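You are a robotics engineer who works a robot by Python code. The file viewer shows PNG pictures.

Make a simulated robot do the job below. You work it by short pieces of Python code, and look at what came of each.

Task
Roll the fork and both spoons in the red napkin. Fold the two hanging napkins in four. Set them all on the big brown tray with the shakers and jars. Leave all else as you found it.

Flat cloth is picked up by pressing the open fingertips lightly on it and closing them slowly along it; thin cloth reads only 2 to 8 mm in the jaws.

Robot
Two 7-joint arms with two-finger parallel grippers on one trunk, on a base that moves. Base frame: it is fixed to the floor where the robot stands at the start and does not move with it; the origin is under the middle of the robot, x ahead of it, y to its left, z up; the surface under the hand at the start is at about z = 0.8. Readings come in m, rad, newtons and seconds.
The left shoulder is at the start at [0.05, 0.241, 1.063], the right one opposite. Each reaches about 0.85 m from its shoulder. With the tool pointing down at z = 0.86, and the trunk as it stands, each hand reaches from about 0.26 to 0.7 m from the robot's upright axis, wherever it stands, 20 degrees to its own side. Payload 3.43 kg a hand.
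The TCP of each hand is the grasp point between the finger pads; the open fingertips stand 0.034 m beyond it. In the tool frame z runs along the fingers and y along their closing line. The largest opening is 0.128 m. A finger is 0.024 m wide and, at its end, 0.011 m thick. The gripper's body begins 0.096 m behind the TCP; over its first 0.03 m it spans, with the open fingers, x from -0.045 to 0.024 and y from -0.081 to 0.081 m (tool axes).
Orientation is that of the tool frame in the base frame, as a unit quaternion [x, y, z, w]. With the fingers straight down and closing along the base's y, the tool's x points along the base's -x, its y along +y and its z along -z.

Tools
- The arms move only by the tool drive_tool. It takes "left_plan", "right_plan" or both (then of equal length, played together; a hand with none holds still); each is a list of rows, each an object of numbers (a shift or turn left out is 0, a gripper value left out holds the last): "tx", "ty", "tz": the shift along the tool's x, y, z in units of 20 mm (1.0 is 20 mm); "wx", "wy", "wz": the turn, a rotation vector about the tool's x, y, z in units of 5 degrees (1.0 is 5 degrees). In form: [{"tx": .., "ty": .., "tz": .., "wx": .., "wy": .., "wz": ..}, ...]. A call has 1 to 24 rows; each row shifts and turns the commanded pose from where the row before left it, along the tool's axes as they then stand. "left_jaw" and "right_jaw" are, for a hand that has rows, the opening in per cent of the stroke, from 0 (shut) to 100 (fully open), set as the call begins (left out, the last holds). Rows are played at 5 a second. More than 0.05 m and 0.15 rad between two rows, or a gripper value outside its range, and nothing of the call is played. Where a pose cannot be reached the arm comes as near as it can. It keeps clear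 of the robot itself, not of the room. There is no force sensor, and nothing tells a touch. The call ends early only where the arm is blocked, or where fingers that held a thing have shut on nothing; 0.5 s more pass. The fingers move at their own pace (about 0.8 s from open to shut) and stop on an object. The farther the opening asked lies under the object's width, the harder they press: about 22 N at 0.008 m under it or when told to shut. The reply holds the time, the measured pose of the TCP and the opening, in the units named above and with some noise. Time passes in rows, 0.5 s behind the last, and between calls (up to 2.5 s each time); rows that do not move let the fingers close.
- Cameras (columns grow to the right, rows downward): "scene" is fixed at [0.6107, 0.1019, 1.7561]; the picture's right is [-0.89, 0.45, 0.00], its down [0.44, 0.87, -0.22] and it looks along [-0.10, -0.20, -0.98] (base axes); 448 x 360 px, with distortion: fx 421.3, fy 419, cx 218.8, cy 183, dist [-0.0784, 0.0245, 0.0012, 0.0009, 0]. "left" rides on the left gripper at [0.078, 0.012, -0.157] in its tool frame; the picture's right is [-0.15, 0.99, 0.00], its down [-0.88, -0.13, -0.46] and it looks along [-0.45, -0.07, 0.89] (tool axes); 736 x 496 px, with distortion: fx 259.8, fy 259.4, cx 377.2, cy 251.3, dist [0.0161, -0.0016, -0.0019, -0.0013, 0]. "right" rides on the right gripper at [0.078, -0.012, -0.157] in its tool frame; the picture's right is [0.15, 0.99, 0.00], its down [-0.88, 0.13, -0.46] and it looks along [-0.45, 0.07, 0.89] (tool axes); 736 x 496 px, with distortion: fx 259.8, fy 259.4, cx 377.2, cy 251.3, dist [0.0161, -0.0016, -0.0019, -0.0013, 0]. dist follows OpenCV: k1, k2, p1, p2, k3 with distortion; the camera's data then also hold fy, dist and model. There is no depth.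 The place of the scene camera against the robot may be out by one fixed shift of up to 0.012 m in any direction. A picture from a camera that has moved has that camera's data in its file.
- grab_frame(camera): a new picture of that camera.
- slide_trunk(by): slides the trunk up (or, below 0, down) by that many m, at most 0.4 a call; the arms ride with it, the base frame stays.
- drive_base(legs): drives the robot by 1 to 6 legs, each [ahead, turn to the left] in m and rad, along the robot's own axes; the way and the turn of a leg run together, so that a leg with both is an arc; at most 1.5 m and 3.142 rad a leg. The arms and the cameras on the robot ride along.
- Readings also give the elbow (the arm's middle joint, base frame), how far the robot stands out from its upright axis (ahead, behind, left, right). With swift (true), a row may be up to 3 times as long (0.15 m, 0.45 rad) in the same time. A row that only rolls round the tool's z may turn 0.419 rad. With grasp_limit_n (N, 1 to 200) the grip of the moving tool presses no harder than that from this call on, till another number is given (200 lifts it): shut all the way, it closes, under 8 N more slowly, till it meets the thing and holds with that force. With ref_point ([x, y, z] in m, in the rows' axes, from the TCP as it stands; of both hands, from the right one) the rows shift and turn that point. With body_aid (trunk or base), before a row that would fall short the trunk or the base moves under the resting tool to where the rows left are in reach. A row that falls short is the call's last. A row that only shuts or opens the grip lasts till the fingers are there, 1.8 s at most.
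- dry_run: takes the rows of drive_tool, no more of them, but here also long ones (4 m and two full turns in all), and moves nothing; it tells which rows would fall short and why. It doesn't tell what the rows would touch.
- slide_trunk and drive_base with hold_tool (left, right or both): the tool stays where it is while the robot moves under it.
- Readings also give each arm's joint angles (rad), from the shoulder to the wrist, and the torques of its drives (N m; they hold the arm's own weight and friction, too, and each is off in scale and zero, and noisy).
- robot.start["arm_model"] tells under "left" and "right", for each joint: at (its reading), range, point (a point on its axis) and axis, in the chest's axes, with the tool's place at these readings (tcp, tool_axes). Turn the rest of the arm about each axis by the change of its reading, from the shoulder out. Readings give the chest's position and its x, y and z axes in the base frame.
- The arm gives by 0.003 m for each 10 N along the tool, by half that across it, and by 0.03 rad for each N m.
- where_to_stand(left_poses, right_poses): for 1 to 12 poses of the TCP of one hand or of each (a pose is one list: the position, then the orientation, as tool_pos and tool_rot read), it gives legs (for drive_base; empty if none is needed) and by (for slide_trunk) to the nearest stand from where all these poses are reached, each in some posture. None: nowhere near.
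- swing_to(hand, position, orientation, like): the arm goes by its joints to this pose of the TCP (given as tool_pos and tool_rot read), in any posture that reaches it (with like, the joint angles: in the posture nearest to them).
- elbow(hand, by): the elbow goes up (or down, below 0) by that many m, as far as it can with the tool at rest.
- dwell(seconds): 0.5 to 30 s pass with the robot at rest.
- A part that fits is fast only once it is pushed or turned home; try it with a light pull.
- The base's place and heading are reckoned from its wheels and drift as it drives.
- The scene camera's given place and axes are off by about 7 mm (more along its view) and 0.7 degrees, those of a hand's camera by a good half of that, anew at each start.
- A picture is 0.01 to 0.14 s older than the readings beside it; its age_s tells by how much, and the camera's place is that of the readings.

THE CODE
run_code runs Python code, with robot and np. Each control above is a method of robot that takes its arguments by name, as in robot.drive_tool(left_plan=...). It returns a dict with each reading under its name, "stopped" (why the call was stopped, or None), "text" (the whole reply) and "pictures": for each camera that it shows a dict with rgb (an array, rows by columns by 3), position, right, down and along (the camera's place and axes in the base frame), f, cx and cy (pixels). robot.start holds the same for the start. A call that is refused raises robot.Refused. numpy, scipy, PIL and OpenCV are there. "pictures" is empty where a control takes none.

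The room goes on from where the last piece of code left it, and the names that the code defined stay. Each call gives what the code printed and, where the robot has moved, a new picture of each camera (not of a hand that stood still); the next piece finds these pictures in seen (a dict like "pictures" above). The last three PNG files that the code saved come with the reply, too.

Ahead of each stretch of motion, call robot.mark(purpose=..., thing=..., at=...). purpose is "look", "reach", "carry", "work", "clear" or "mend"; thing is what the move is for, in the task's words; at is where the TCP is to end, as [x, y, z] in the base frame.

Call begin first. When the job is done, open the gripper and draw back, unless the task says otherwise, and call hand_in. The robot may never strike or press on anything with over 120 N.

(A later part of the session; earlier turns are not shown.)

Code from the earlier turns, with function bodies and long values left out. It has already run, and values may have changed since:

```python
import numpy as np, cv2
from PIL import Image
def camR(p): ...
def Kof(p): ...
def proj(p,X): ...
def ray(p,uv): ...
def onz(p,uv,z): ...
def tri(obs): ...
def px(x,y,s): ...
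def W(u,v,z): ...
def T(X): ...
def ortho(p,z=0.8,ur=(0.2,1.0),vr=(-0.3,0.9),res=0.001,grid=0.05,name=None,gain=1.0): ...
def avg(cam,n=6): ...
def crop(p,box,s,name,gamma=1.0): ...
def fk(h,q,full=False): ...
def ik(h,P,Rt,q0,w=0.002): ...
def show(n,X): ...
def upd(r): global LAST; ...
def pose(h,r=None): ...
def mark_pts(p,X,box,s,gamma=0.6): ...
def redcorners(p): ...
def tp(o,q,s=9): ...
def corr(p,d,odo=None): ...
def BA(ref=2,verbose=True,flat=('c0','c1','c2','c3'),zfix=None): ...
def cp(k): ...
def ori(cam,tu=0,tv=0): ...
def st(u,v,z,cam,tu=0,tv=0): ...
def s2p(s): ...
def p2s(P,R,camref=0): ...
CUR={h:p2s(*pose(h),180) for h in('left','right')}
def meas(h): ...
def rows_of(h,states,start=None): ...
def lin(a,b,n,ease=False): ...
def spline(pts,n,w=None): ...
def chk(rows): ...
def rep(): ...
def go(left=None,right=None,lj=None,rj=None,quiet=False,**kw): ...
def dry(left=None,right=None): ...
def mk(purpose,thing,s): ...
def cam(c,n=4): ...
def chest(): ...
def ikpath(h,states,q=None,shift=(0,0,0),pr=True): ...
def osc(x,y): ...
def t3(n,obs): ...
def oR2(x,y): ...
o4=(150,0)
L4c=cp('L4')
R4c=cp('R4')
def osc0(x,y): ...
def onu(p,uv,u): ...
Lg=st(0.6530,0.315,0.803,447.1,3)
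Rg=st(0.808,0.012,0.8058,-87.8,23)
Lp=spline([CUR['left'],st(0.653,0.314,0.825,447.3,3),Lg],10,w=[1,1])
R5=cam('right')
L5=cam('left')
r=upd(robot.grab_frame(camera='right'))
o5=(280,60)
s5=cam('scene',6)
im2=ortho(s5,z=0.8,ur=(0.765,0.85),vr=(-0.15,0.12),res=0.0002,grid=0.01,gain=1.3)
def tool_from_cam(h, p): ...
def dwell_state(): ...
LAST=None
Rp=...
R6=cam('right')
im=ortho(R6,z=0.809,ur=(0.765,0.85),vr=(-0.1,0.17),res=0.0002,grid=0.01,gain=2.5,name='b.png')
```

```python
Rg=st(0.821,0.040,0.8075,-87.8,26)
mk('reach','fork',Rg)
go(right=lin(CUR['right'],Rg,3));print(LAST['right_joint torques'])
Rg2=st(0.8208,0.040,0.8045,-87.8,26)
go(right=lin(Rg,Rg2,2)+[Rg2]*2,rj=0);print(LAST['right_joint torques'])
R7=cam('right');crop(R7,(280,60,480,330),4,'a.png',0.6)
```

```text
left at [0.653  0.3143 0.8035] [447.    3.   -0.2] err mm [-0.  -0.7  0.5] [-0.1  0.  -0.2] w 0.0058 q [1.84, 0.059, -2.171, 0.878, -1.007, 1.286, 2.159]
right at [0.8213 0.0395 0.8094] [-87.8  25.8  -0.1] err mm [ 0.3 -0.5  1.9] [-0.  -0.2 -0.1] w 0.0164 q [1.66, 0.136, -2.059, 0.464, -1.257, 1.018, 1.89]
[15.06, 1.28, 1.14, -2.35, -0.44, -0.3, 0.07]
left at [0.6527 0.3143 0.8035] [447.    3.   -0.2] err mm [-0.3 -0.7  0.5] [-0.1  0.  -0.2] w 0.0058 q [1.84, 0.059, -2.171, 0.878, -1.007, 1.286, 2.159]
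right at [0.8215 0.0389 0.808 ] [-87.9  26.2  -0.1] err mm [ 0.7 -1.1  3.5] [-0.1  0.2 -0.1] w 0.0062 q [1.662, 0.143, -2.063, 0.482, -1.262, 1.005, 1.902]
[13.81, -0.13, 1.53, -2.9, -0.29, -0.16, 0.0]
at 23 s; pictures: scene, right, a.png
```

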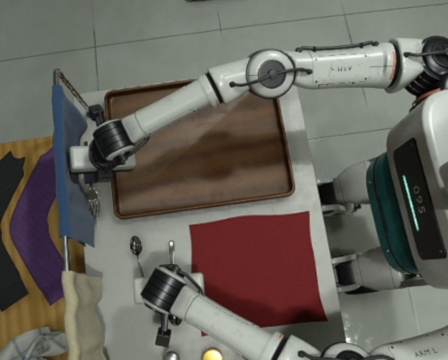

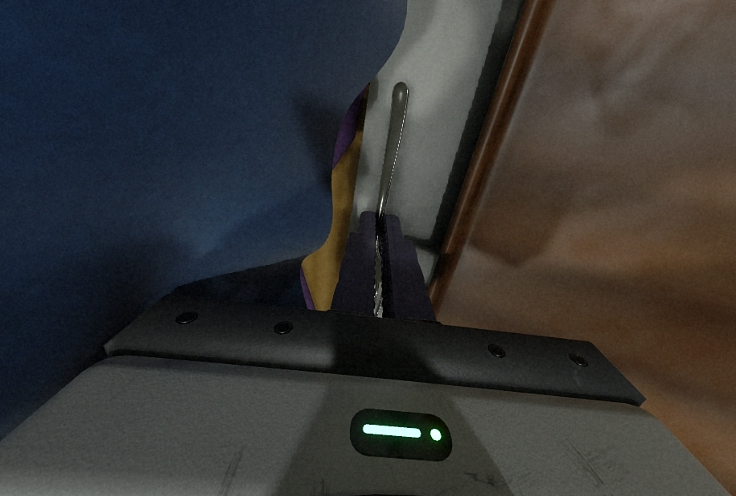

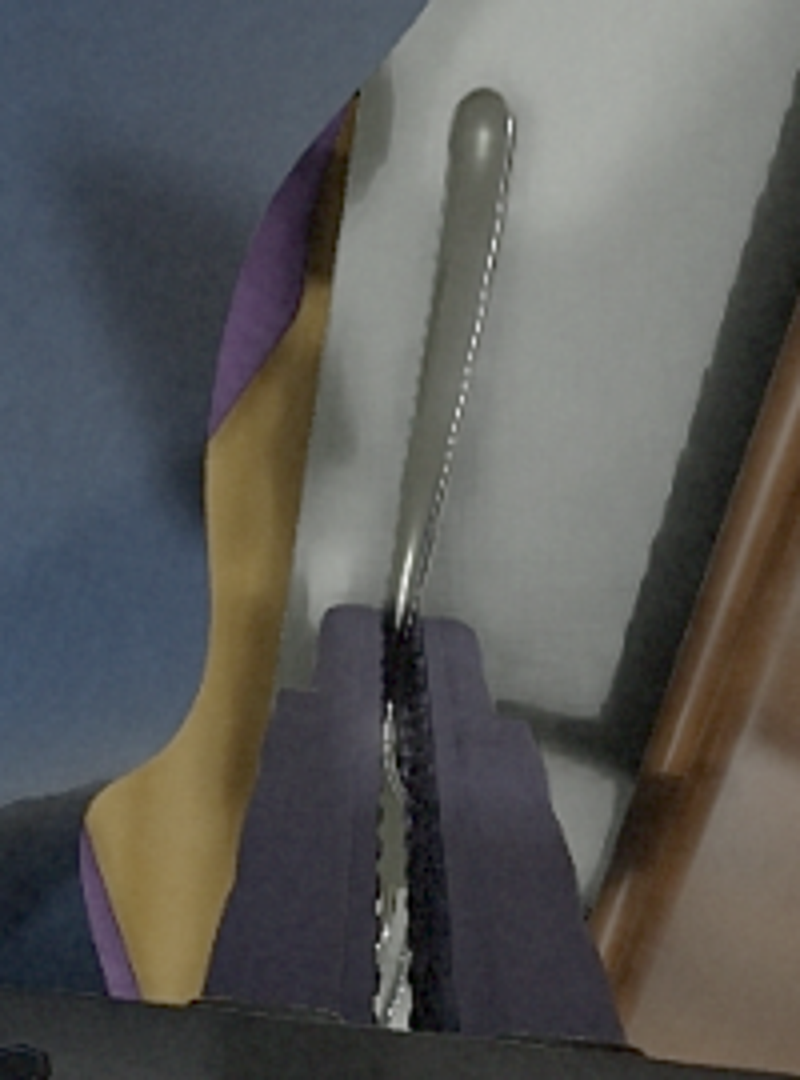

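```python
UC=0.516
Rp=spline([CUR['right'],st(0.817,0.040,0.814,-87.8,26),st(0.803,0.040,0.838,-87.8,26),st(0.765,0.042,0.858,-88,24),st(0.62,0.06,0.865,-90,18)],18,w=[2,3,3,7])
Lg=st(UC,0.314,0.8065,449.4,3)
Lp=spline([CUR['left'],st(0.648,0.314,0.825,447.3,3),st(0.585,0.314,0.84,448.3,3),st(UC+0.004,0.314,0.825,449.3,3),Lg],18,w=[3,3,3,4])
mk('carry','big spoon and fork',Lg)
go(left=Lp,right=Rp)
```

```text
left at [0.5154 0.314  0.8065] [449.1   2.8   0.1] err mm [-0.6 -0.   0. ] [-0.3 -0.2  0.1] w 0.0058 q [2.121, 0.264, -2.25, 1.672, -1.07, 1.049, 2.628]
right at [0.6199 0.0592 0.8653] [-90.3  17.9   0.1] err mm [-0.1 -0.8  0.3] [-0.3 -0.1  0.1] w 0.0022 q [2.15, 0.545, -2.197, 1.651, -1.36, 1.084, 2.583]
at 27 s; pictures: scene, right, left
```

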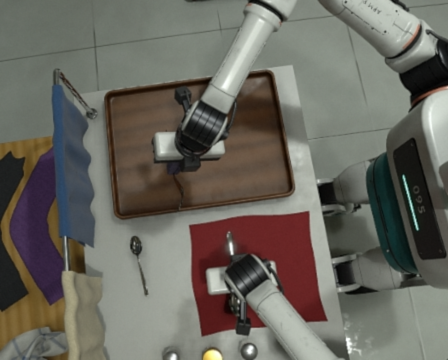

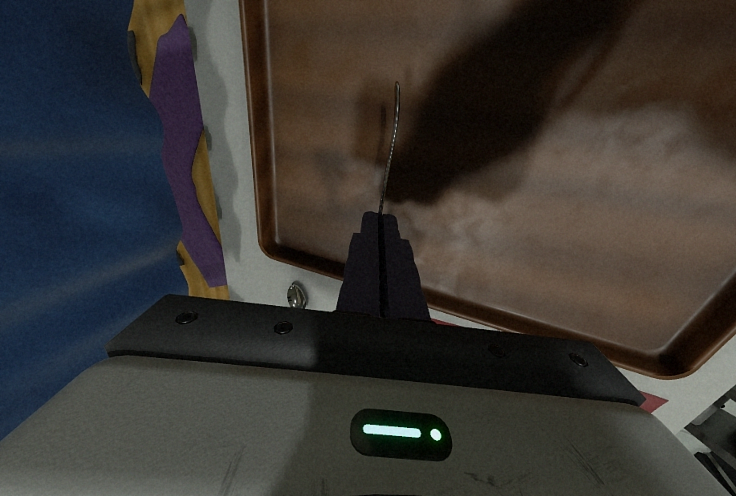

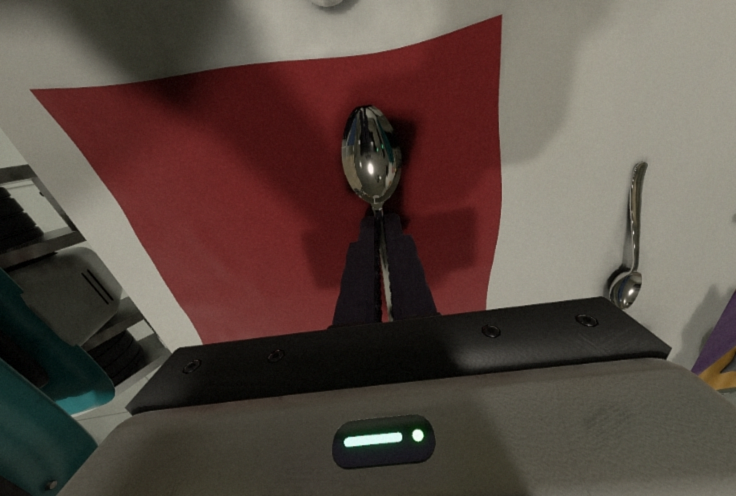

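```python
L8=cam('left')
t3('tsp neck',[(L8,(632.5,271)),(L4c,tp(o4,(912,785),3))]);t3('tsp end',[(L8,(642,162)),(L4c,tp(o4,(881,522),3))])
mk('clear','big spoon',st(UC,0.314,0.825,449.4,3))
go(left=[CUR['left']]*2,lj=20,quiet=True)
Lg=st(0.7255,0.250,0.8065,456.5,16)
Lp=spline([CUR['left'],st(UC,0.314,0.826,449.4,3),st(0.60,0.29,0.85,452,8),st(0.712,0.255,0.84,456,15),st(0.7245,0.250,0.822,456.5,16)],15,w=[2.5,3,4,3.5])
dry(left=Lp+[Lg])
mk('reach','small spoon',Lg)
go(left=Lp)
L9=cam('left');crop(L9,(280,60,480,330),4,'a.png',0.6)
im=ortho(L9,z=0.808,ur=(0.69,0.76),vr=(0.16,0.36),res=0.0002,grid=0.01,gain=2,name='b.png')
```

```text
tsp neck [0.7237 0.2349 0.8101] [0.0001, 0.0001]
tsp end [0.7149 0.3272 0.8   ] [0.0002, 0.0002]
every row is in reach
left at [0.724  0.2496 0.8219] [456.5  16.1  -0.1] err mm [-0.5 -0.4 -0.1] [ 0.   0.1 -0.1] w 0.0198 q [1.768, -0.185, -2.19, 0.532, -1.065, 1.199, 2.304]
right at [0.6204 0.0591 0.8652] [-90.3  18.    0.2] err mm [ 0.4 -0.9  0.2] [-0.3  0.   0.2] w 0.0022 q [2.149, 0.545, -2.197, 1.648, -1.36, 1.084, 2.581]
at 31 s; pictures: scene, left, a.png, b.png
```

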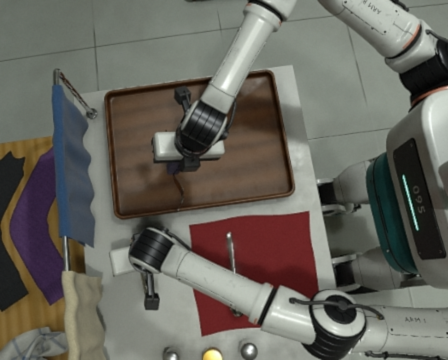

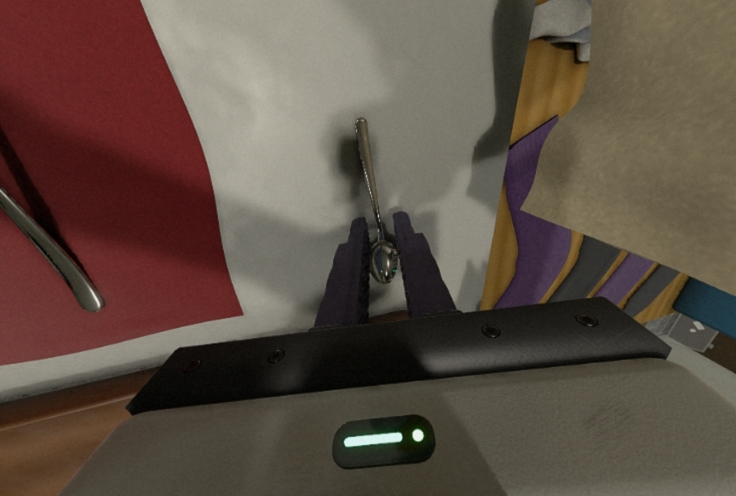

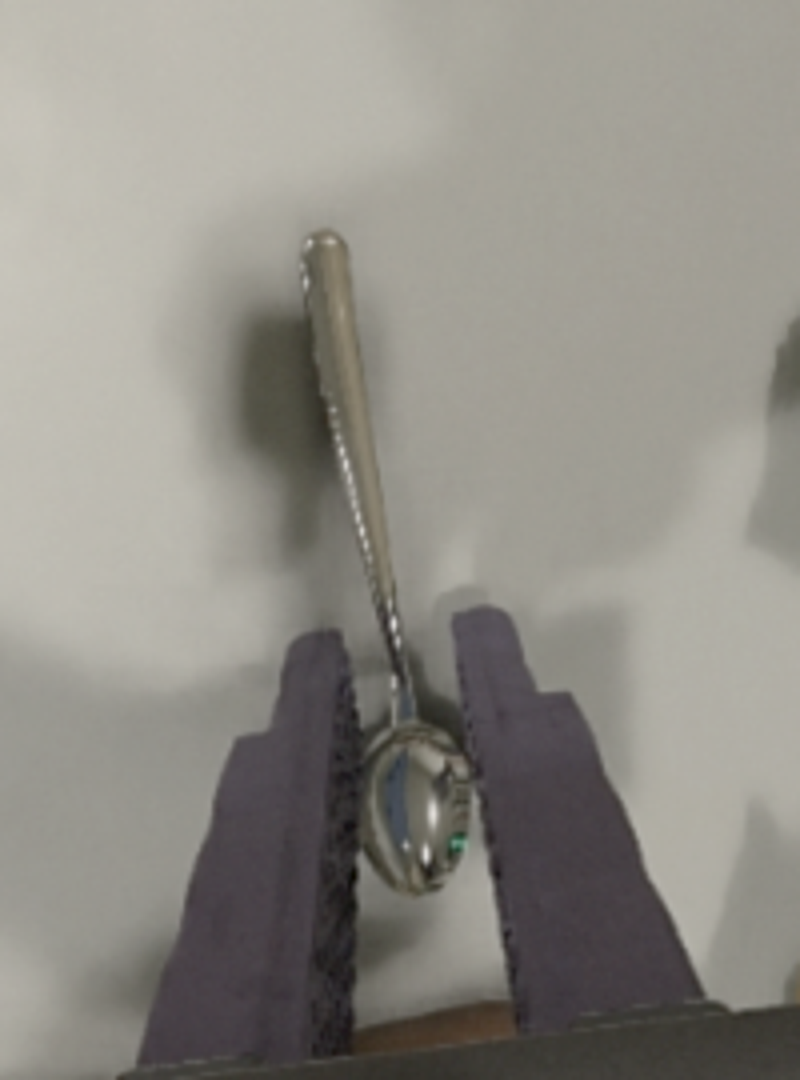

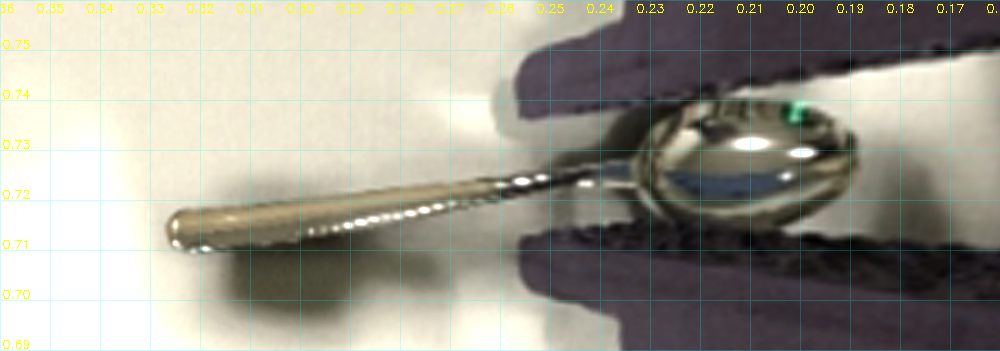

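```python
Lg=st(0.7242,0.250,0.8065,456,16)
go(left=lin(CUR['left'],Lg,3,True),quiet=True);print(meas('left'))
Lg2=Lg+[0,0,-0.0018,0,0,0]
go(left=[Lg2]*4,lj=0)
assert LAST['left_width']>0.0012
Lg=st(UC+0.017,0.268,0.8135,449.5,6)
Lp=spline([CUR['left'],st(0.720,0.251,0.822,456,16),st(0.63,0.26,0.845,453,12),st(UC+0.021,0.268,0.832,450,7),Lg],15,w=[2.5,4,4,3.5])
mk('carry','small spoon',Lg)
go(left=Lp)
L10=cam('left');crop(L10,(280,60,480,330),4,'a.png',0.6)
```

```text
[  0.72372312   0.24946203   0.80690887 455.94783257  15.94752191  -0.26149087]
left at [0.7237 0.2495 0.8055] [455.9  16.2   0.3] err mm [-0.5 -0.5  0.8] [-0.1  0.2  0.3] w 0.0048 q [1.742, -0.188, -2.201, 0.534, -1.079, 1.175, 2.306]
right at [0.6203 0.0592 0.8654] [-90.3  18.    0.2] err mm [ 0.3 -0.8  0.4] [-0.3  0.   0.2] w 0.0022 q [2.149, 0.545, -2.197, 1.648, -1.36, 1.082, 2.581]
left at [0.5323 0.2682 0.8135] [449.6   5.8  -0.1] err mm [-0.7  0.2 -0. ] [ 0.1 -0.2 -0.1] w 0.0048 q [2.07, 0.166, -2.166, 1.576, -1.126, 1.082, 2.714]
right at [0.6203 0.0591 0.8654] [-90.3  18.    0.2] err mm [ 0.3 -0.9  0.4] [-0.3  0.   0.2] w 0.0022 q [2.149, 0.545, -2.197, 1.649, -1.36, 1.082, 2.581]
at 37 s; pictures: scene, left, a.png
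```

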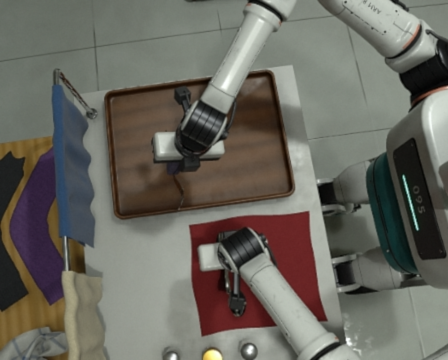

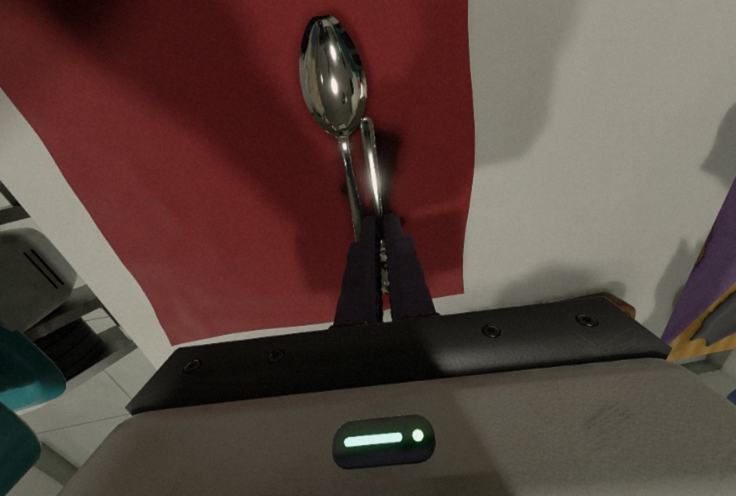

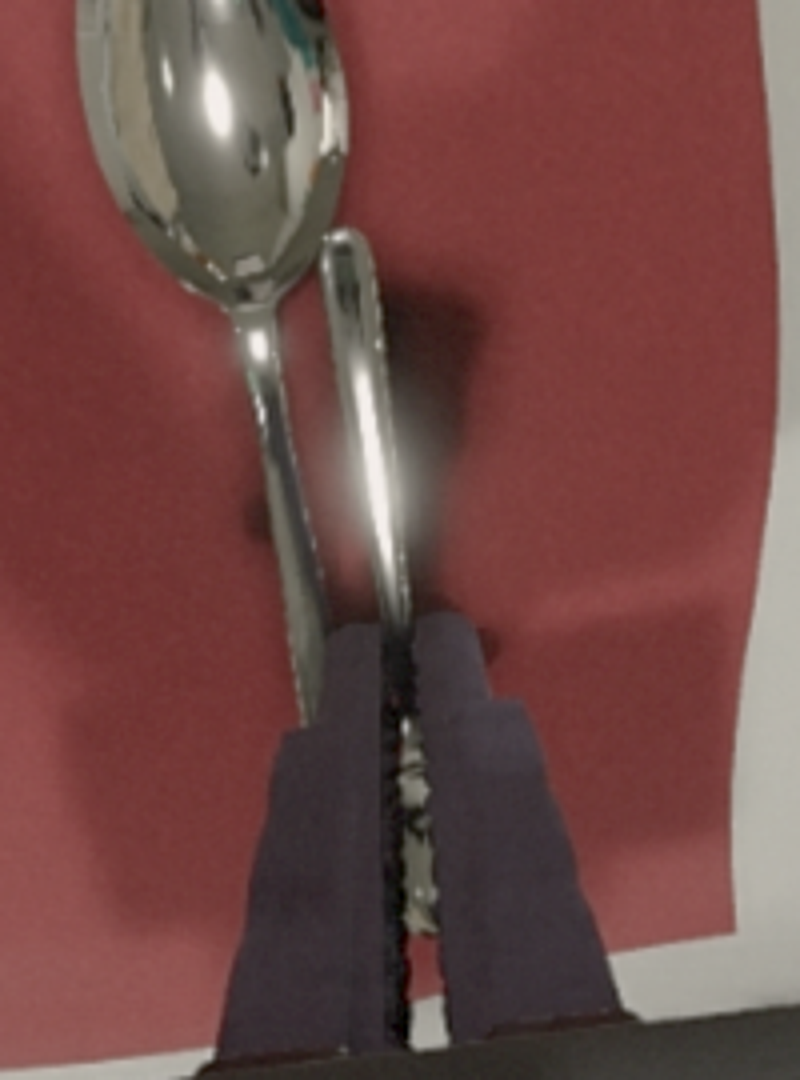

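```python
Fg=st(UC-0.004,0.322,0.822,-90.6,35)
dry(right=lin(CUR['right'],Fg,8))
ikpath('right',lin(CUR['right'],Fg,4))
print()
seqR=[st(0.59,0.21,0.83,-90,0),st(0.55,0.21,0.86,-90,10),st(0.49,0.21,0.825,-90,30),st(0.345,0.21,0.83,-90,0),st(0.5,0.21,0.95,-90,0),st(0.66,0.21,0.81,-90,0)]
seqL=[s+[0,0.19,0,540,0,0] for s in seqR]
ikpath('right',seqR);print();ikpath('left',seqL)
dry(right=seqR)
```

```text
right hand would fall short: row 6, 7, 8 (row 6: the arm would meet the other arm; short by 0.036 m and 0.035 rad; another posture of the arm reaches the last pose; with body_aid the robot looks for a place from which the rows are in reach)
[  0.593   0.126   0.854 -90.15   22.25    0.   ] [ 2.16  0.41 -2.19  1.78 -1.49  1.02  2.89] 0.0 0.0
[  0.566   0.191   0.844 -90.3    26.5     0.   ] [ 2.46 -0.08 -2.54  1.81 -1.1   0.59  2.97] 0.0025 0.031
[  0.539   0.256   0.833 -90.45   30.75    0.   ] [ 2.57 -0.37 -2.54  1.77 -0.83  0.49  2.97] 0.0067 0.077
[  0.512   0.322   0.822 -90.6    35.      0.   ] [ 2.49 -0.37 -2.41  1.66 -0.87  0.58  2.97] 0.0192 0.218

[  0.59   0.21   0.83 -90.     0.     0.  ] [ 1.9   0.08 -2.03  1.12 -1.07  1.35  2.5 ] 0.0 0.0
[  0.55   0.21   0.86 -90.    10.     0.  ] [ 2.09  0.19 -2.04  1.55 -1.2   1.2   2.81] 0.0 0.0
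[  0.49    0.21    0.825 -90.     30.      0.   ] [ 2.74 -0.37 -2.54  2.03 -0.76  0.36  2.97] 0.0131 0.095
[  0.345   0.21    0.83  -90.      0.      0.   ] [ 2.62 -0.07 -2.32  2.12 -0.55  0.68  2.81] 0.0 0.0
[  0.5    0.21   0.95 -90.     0.     0.  ] [ 2.48  0.03 -2.35  1.45 -0.5   1.25  2.44] 0.0 0.0
[  0.66   0.21   0.81 -90.     0.     0.  ] [ 1.81 -0.21 -2.47  0.5  -0.61  1.39  2.1 ] 0.0001 0.001

[  0.59   0.4    0.83 450.     0.     0.  ] [ 2.01  0.39 -2.18  1.33 -1.06  1.28  2.28] 0.0 0.0
[  0.55   0.4    0.86 450.    10.     0.  ] [ 2.2   0.54 -2.21  1.75 -1.22  1.14  2.54] 0.0 0.0
[  0.49    0.4     0.825 450.     30.      0.   ] [ 1.38  0.86 -1.38  2.35 -2.15  1.61  2.97] 0.0001 0.001
[  0.345   0.4     0.83  450.      0.      0.   ] [ 2.17  0.8  -2.05  2.37 -1.3   1.27  2.97] 0.0002 0.001
[  0.5    0.4    0.95 450.     0.     0.  ] [ 2.18  0.6  -1.9   1.65 -1.08  1.57  2.51] 0.0 0.0
[  0.66   0.4    0.81 450.     0.     0.  ] [ 1.76  0.24 -1.98  0.84 -1.19  1.43  2.08] 0.0 0.0
right hand would fall short: row 2, 3, 4, 5, 6 (row 2: the arm would meet the other arm; short by 0.026 m and 0.087 rad; another posture of the arm reaches the last pose; with body_aid the robot looks for a place from which the rows are in reach)
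at 37 s; pictures: scene
```

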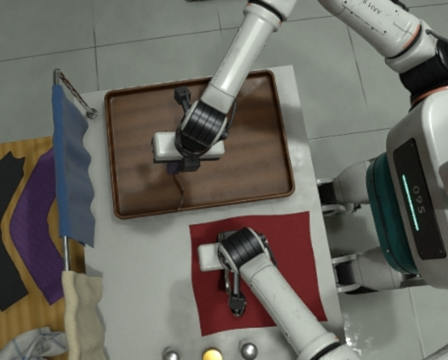

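```python
a=CUR['left']
Lg=st(0.585,0.50,0.925,450,0)
mk('clear','small spoon',Lg)
go(left=[a]*2,lj=15,quiet=True)
Lp=spline([a,a+[0,0.002,0.03,0,0,0],st(0.555,0.34,0.905,450,3),st(0.575,0.42,0.925,450,1),Lg],14,w=[3,4,3,4])
Rp=spline([CUR['right'],st(0.59,0.10,0.868,-90,16),st(0.56,0.15,0.868,-90,14)],14,w=[1,1])
go(left=Lp)
for tu in (10,14,18):
    Fg=st(UC+0.008,0.305,0.823,-90.6,tu)
    dry(right=lin(CUR['right'],Fg,8))
s6=cam('scene',6);ortho(s6,z=0.806,ur=(0.44,0.64),vr=(0.15,0.46),res=0.0003,grid=0.02,gain=1.4,name='a.png')
```

```text
left at [0.5847 0.5004 0.9256] [449.7  -0.1   0.2] err mm [-0.3  0.4  0.6] [-0.3 -0.1  0.2] w 0.0148 q [2.175, 0.579, -2.178, 1.278, -1.028, 1.506, 2.063]
right at [0.6203 0.0594 0.8653] [-90.3  18.    0.2] err mm [ 0.3 -0.6  0.3] [-0.3  0.   0.2] w 0.0022 q [2.149, 0.545, -2.197, 1.648, -1.36, 1.082, 2.581]
every row is in reach
every row is in reach
every row is in reach
at 41 s; pictures: scene, left, a.png
```

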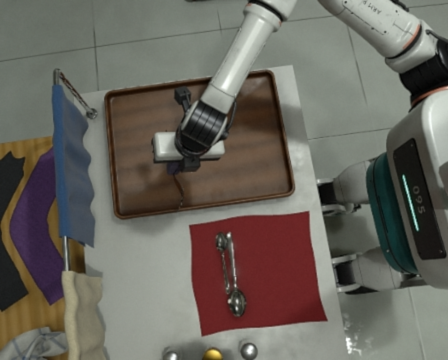

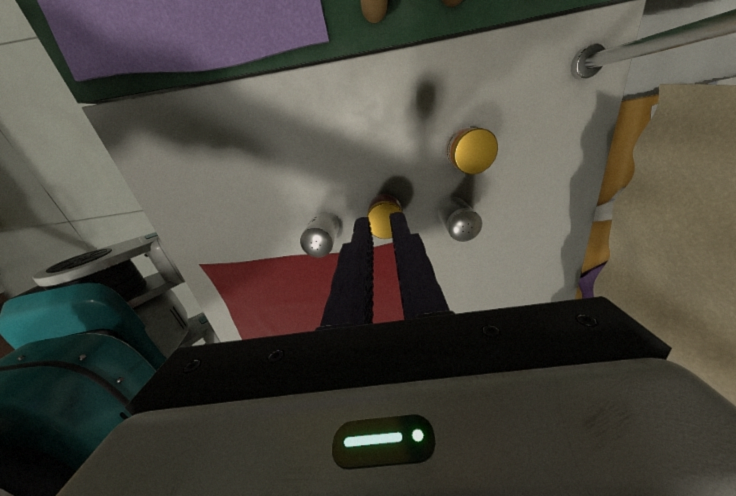

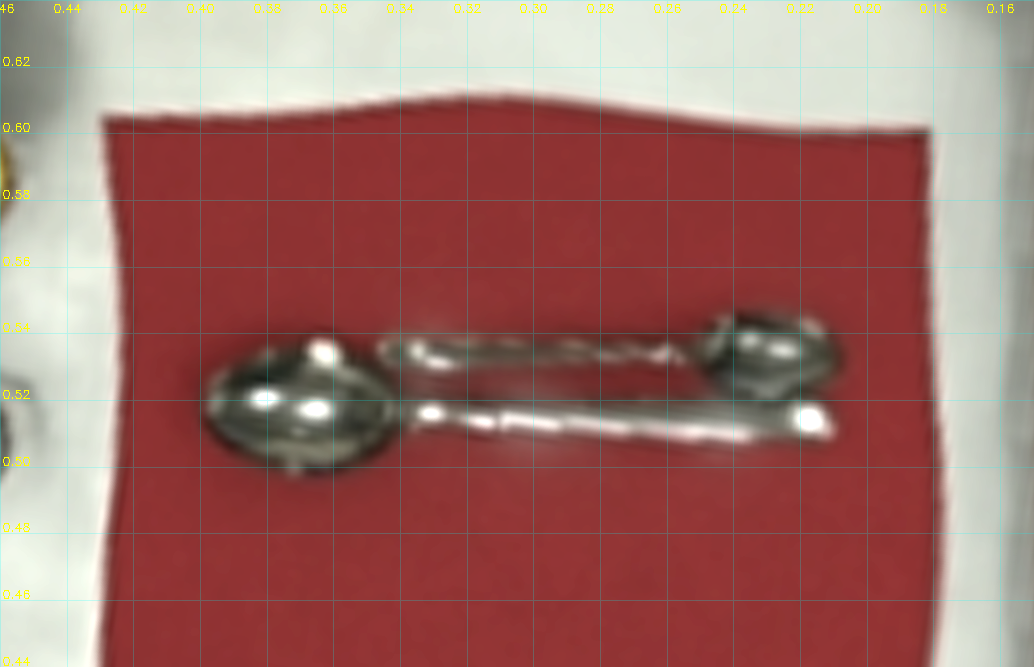

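```python
Fg=st(0.533,0.304,0.8255,-90.8,18)
Rp=spline([CUR['right'],st(0.585,0.15,0.872,-90,18),st(0.538,0.29,0.852,-90.6,18),Fg],16,w=[4,6,5])
mk('carry','fork',Fg)
go(right=Rp)
R10=cam('right');crop(R10,(280,60,480,330),4,'a.png',0.6)
s6=cam('scene',6);ortho(s6,z=0.812,ur=(0.44,0.64),vr=(0.15,0.46),res=0.0003,grid=0.02,gain=1.4,name='b.png')
```

```text
left at [0.5848 0.4999 0.925 ] [449.7  -0.1   0.3] err mm [-0.2 -0.1  0. ] [-0.3 -0.1  0.3] w 0.0148 q [2.173, 0.578, -2.178, 1.278, -1.03, 1.506, 2.065]
right at [0.5338 0.3034 0.8256] [-90.8  18.    0.3] err mm [ 0.8 -0.6  0.1] [-0.   0.   0.3] w 0.0022 q [2.243, -0.208, -2.272, 1.51, -1.054, 0.883, 3.011]
at 45 s; pictures: scene, right, a.png, b.png
```

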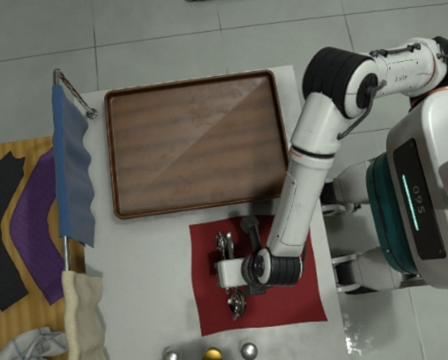

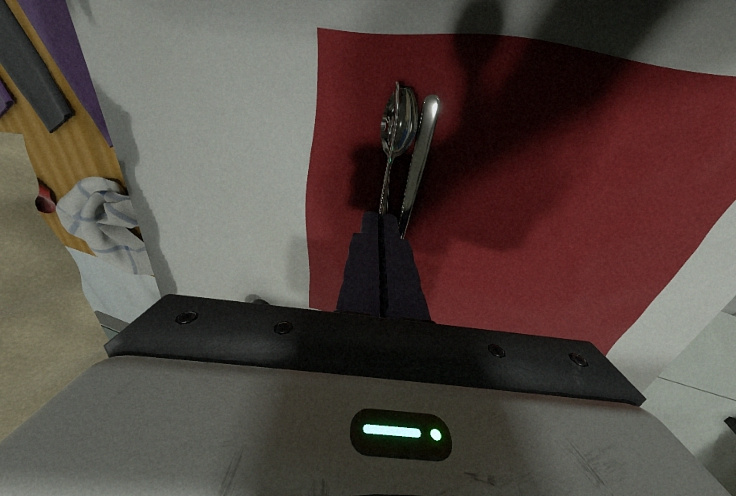

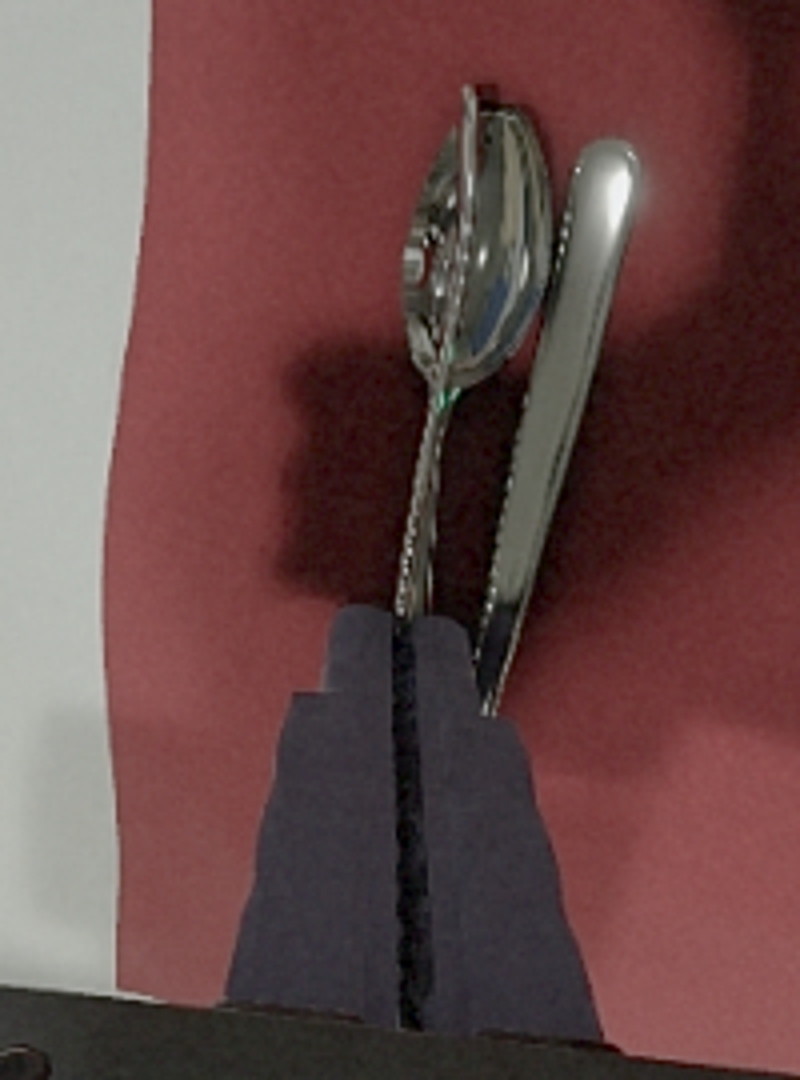

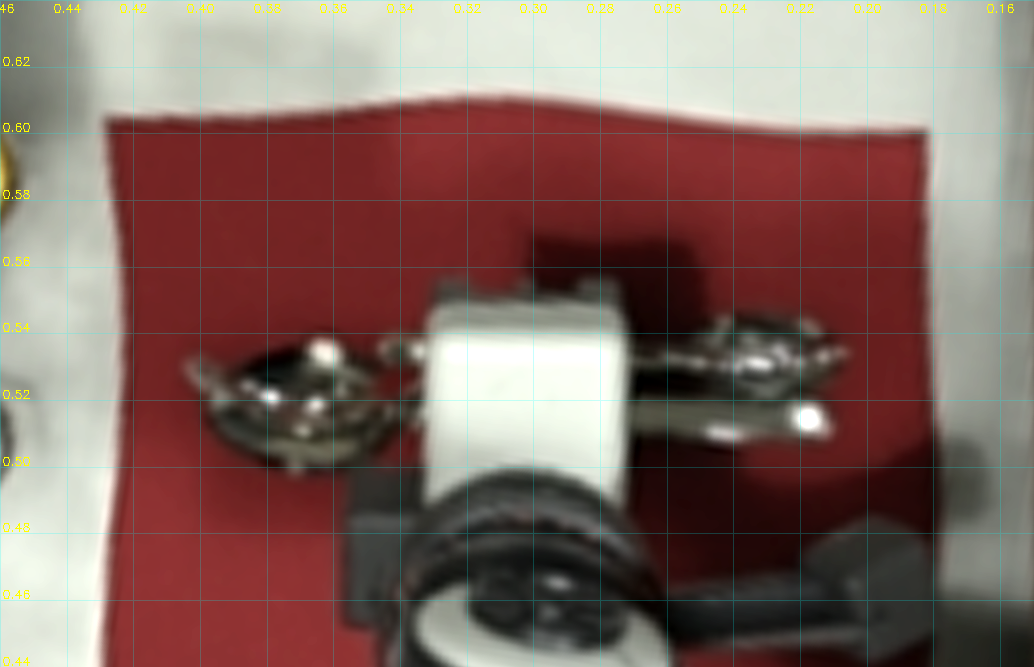

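```python
a=CUR['right']
Rh=st(0.579,0.212,0.83,-90,0);Lh=st(0.582,0.396,0.83,450,0)
mk('clear','fork',a+[0,0,0.02,0,0,0])
go(right=[a]*2,rj=24,quiet=True)
Rp=spline([a,a+[-0.004,-0.003,0.025,0,-2,0],st(0.555,0.24,0.862,-90,6),st(0.577,0.214,0.848,-90,1),Rh],14,w=[3,5,3,3])
Lp=spline([CUR['left'],st(0.584,0.47,0.92,450,0),st(0.582,0.405,0.895,450,0),st(0.582,0.396,0.86,450,0),Lh],14,w=[4,5,3,3])
dry(left=Lp,right=Rp)
mk('reach','red napkin',Rh)
go(left=Lp,right=Rp,lj=36,rj=36)
def look(ur,vr,res=0.0004,z=0.803,cams=('scene','left','right'),gains=(1.4,2,2),name='o.png',horiz=False):
    global PIC
    PIC={c:cam(c,4) for c in cams};ims=[ortho(PIC[c],z=z,ur=ur,vr=vr,res=res,grid=0.02,gain=g) for c,g in zip(cams,gains)]
    Image.fromarray((np.hstack if horiz else np.vstack)(ims)).save(name)
look((0.47,0.64),(0.14,0.47),0.00035)
```

```text
every row is in reach
left at [0.582  0.3957 0.8293] [449.7  -0.2   0.3] err mm [-0.  -0.3 -0.7] [-0.3 -0.2  0.3] w 0.0358 q [2.007, 0.398, -2.168, 1.363, -1.073, 1.286, 2.309]
right at [0.5792 0.2114 0.8302] [-90.3   0.1   0.2] err mm [ 0.2 -0.6  0.2] [-0.3  0.1  0.2] w 0.0361 q [2.025, 0.038, -2.224, 1.19, -0.876, 1.227, 2.477]
at 49 s; pictures: scene, right, left, o.png
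```

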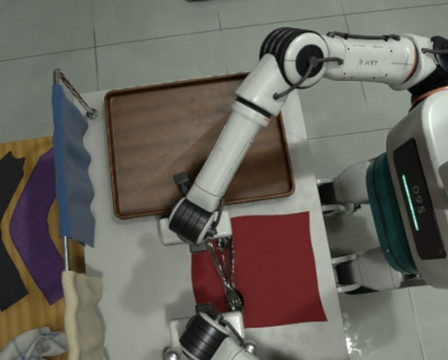

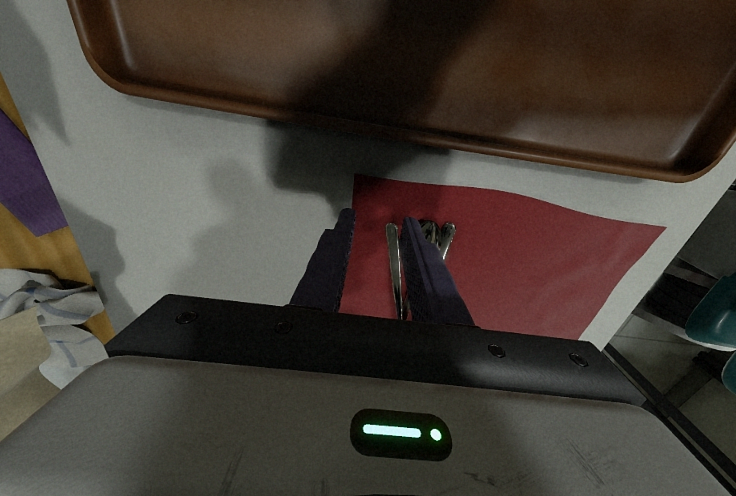

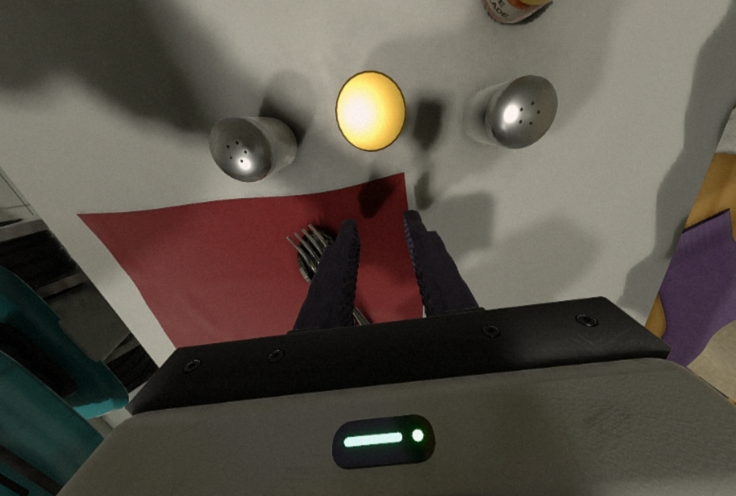

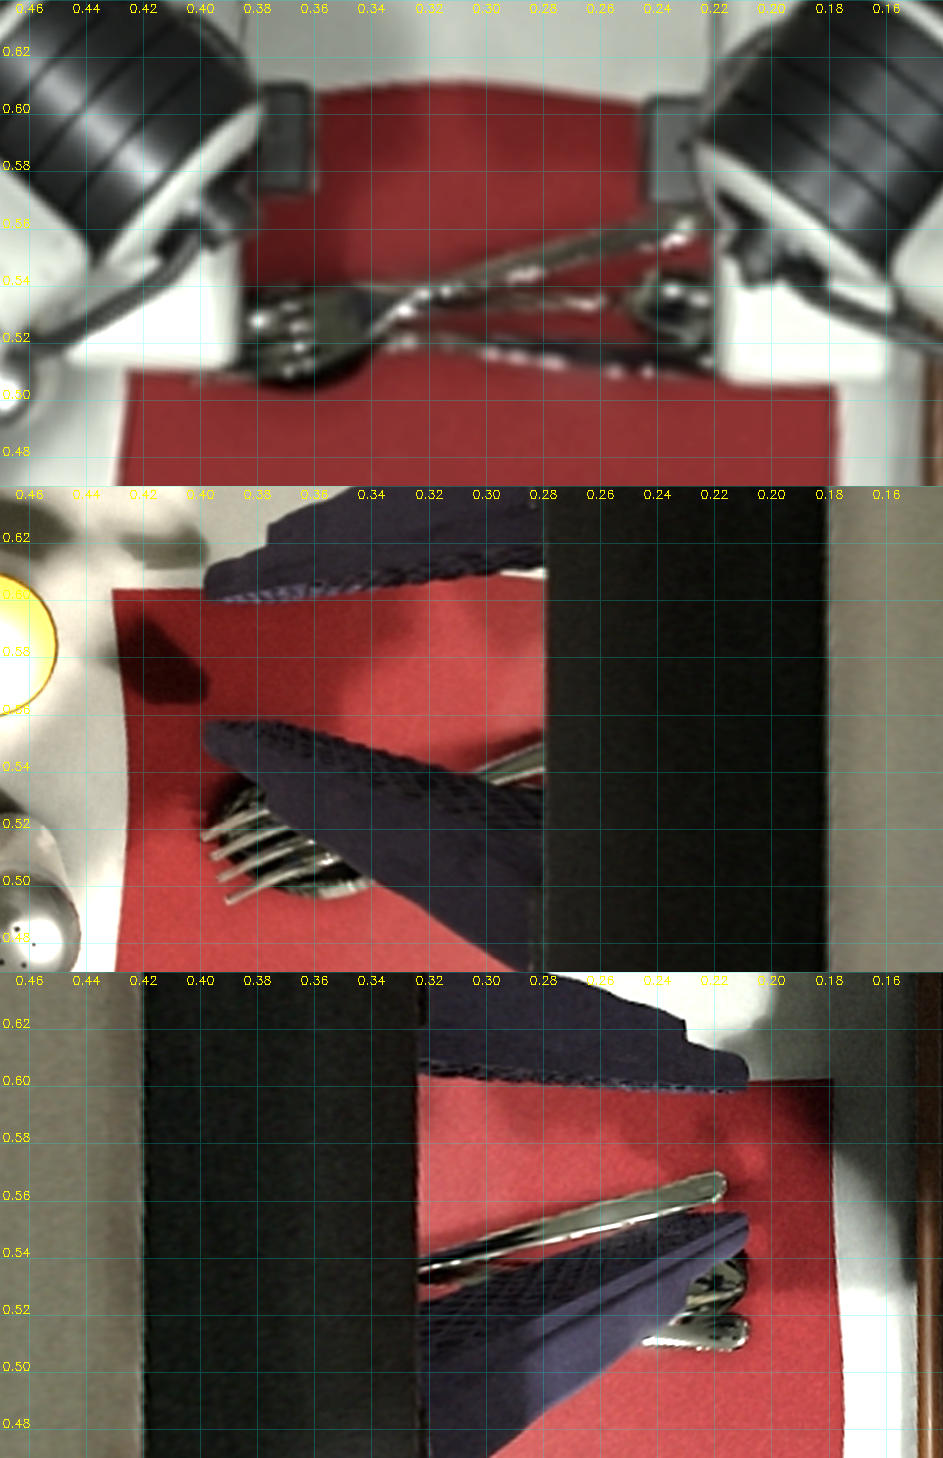

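```python
Rg=st(0.580,0.218,0.8003,-90,0);Lg=st(0.582,0.394,0.8003,450,0)
Rp=[st(0.590,0.215,0.825,-90),st(0.600,0.218,0.817,-90),st(0.602,0.218,0.808,-90),st(0.602,0.218,0.8042,-90),st(0.599,0.218,0.8038,-90),st(0.592,0.218,0.8038,-90),st(0.585,0.218,0.8038,-90),st(0.580,0.218,0.8036,-90),Rg,Rg]
Lp=lin(CUR['left'],Lg+[0,0,0.0035,0,0,0],8,True)+[Lg,Lg]
print(LAST['left_joint torques'],LAST['right_joint torques'])
mk('reach','red napkin',Rg)
go(left=Lp,right=Rp)
print(LAST['left_joint torques'],LAST['right_joint torques'])
look((0.47,0.64),(0.14,0.47),0.00035,cams=('left','right'),gains=(2,2))
```

```text
[9.97, -1.15, 7.06, -2.94, 0.06, 0.02, 0.03] [14.08, 1.9, 3.42, -3.97, -0.08, -0.01, 0.03]
left at [0.5816 0.3936 0.8019] [449.7  -0.    0.2] err mm [-0.4 -0.4  1.6] [-0.3 -0.   0.2] w 0.0358 q [1.974, 0.384, -2.206, 1.372, -1.084, 1.22, 2.318]
right at [0.5809 0.2177 0.8033] [-90.3   0.1   0.2] err mm [ 0.9 -0.3  3. ] [-0.3  0.1  0.2] w 0.036 q [1.969, 0.012, -2.238, 1.166, -0.897, 1.19, 2.484]
[8.9, -1.06, 5.08, -2.92, -0.14, 0.03, 0.04] [11.72, 0.85, 3.2, -3.1, 0.08, 0.04, -0.01]
at 51 s; pictures: scene, right, left, o.png
```

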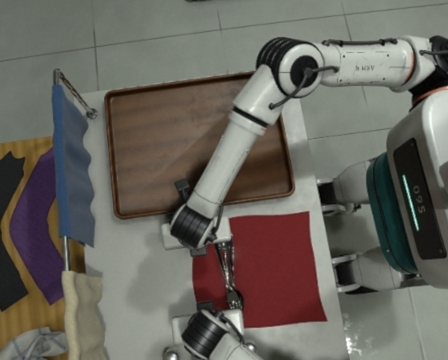

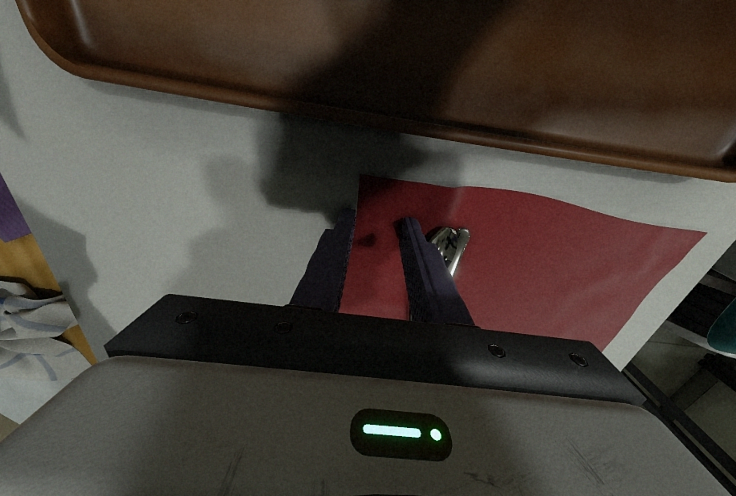

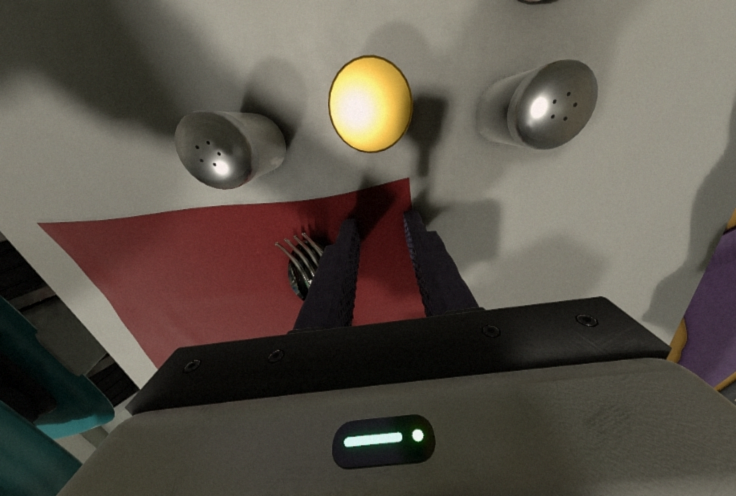

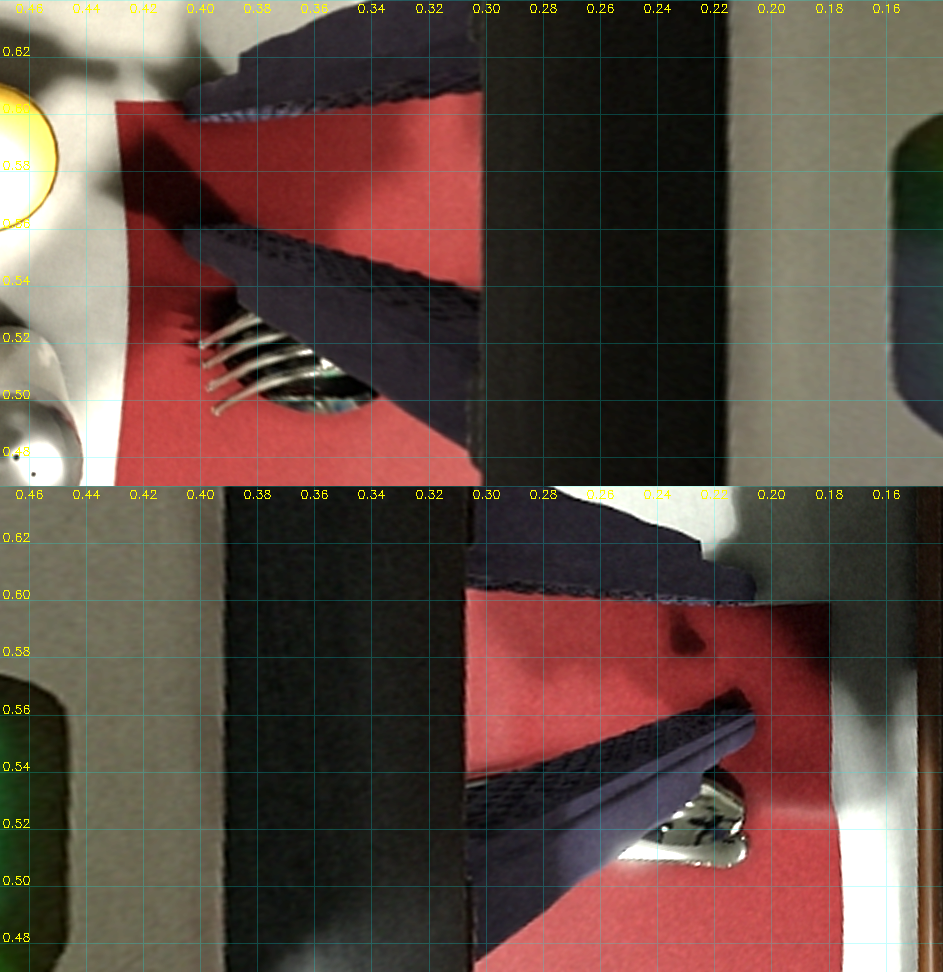

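```python
look((0.47,0.64),(0.14,0.47),0.00025,cams=('scene',),gains=(1.6,))
crop(cam('right',8),(330,160,500,330),7,'a.png',0.55)
```

```text
at 51 s; pictures: o.png, a.png
```

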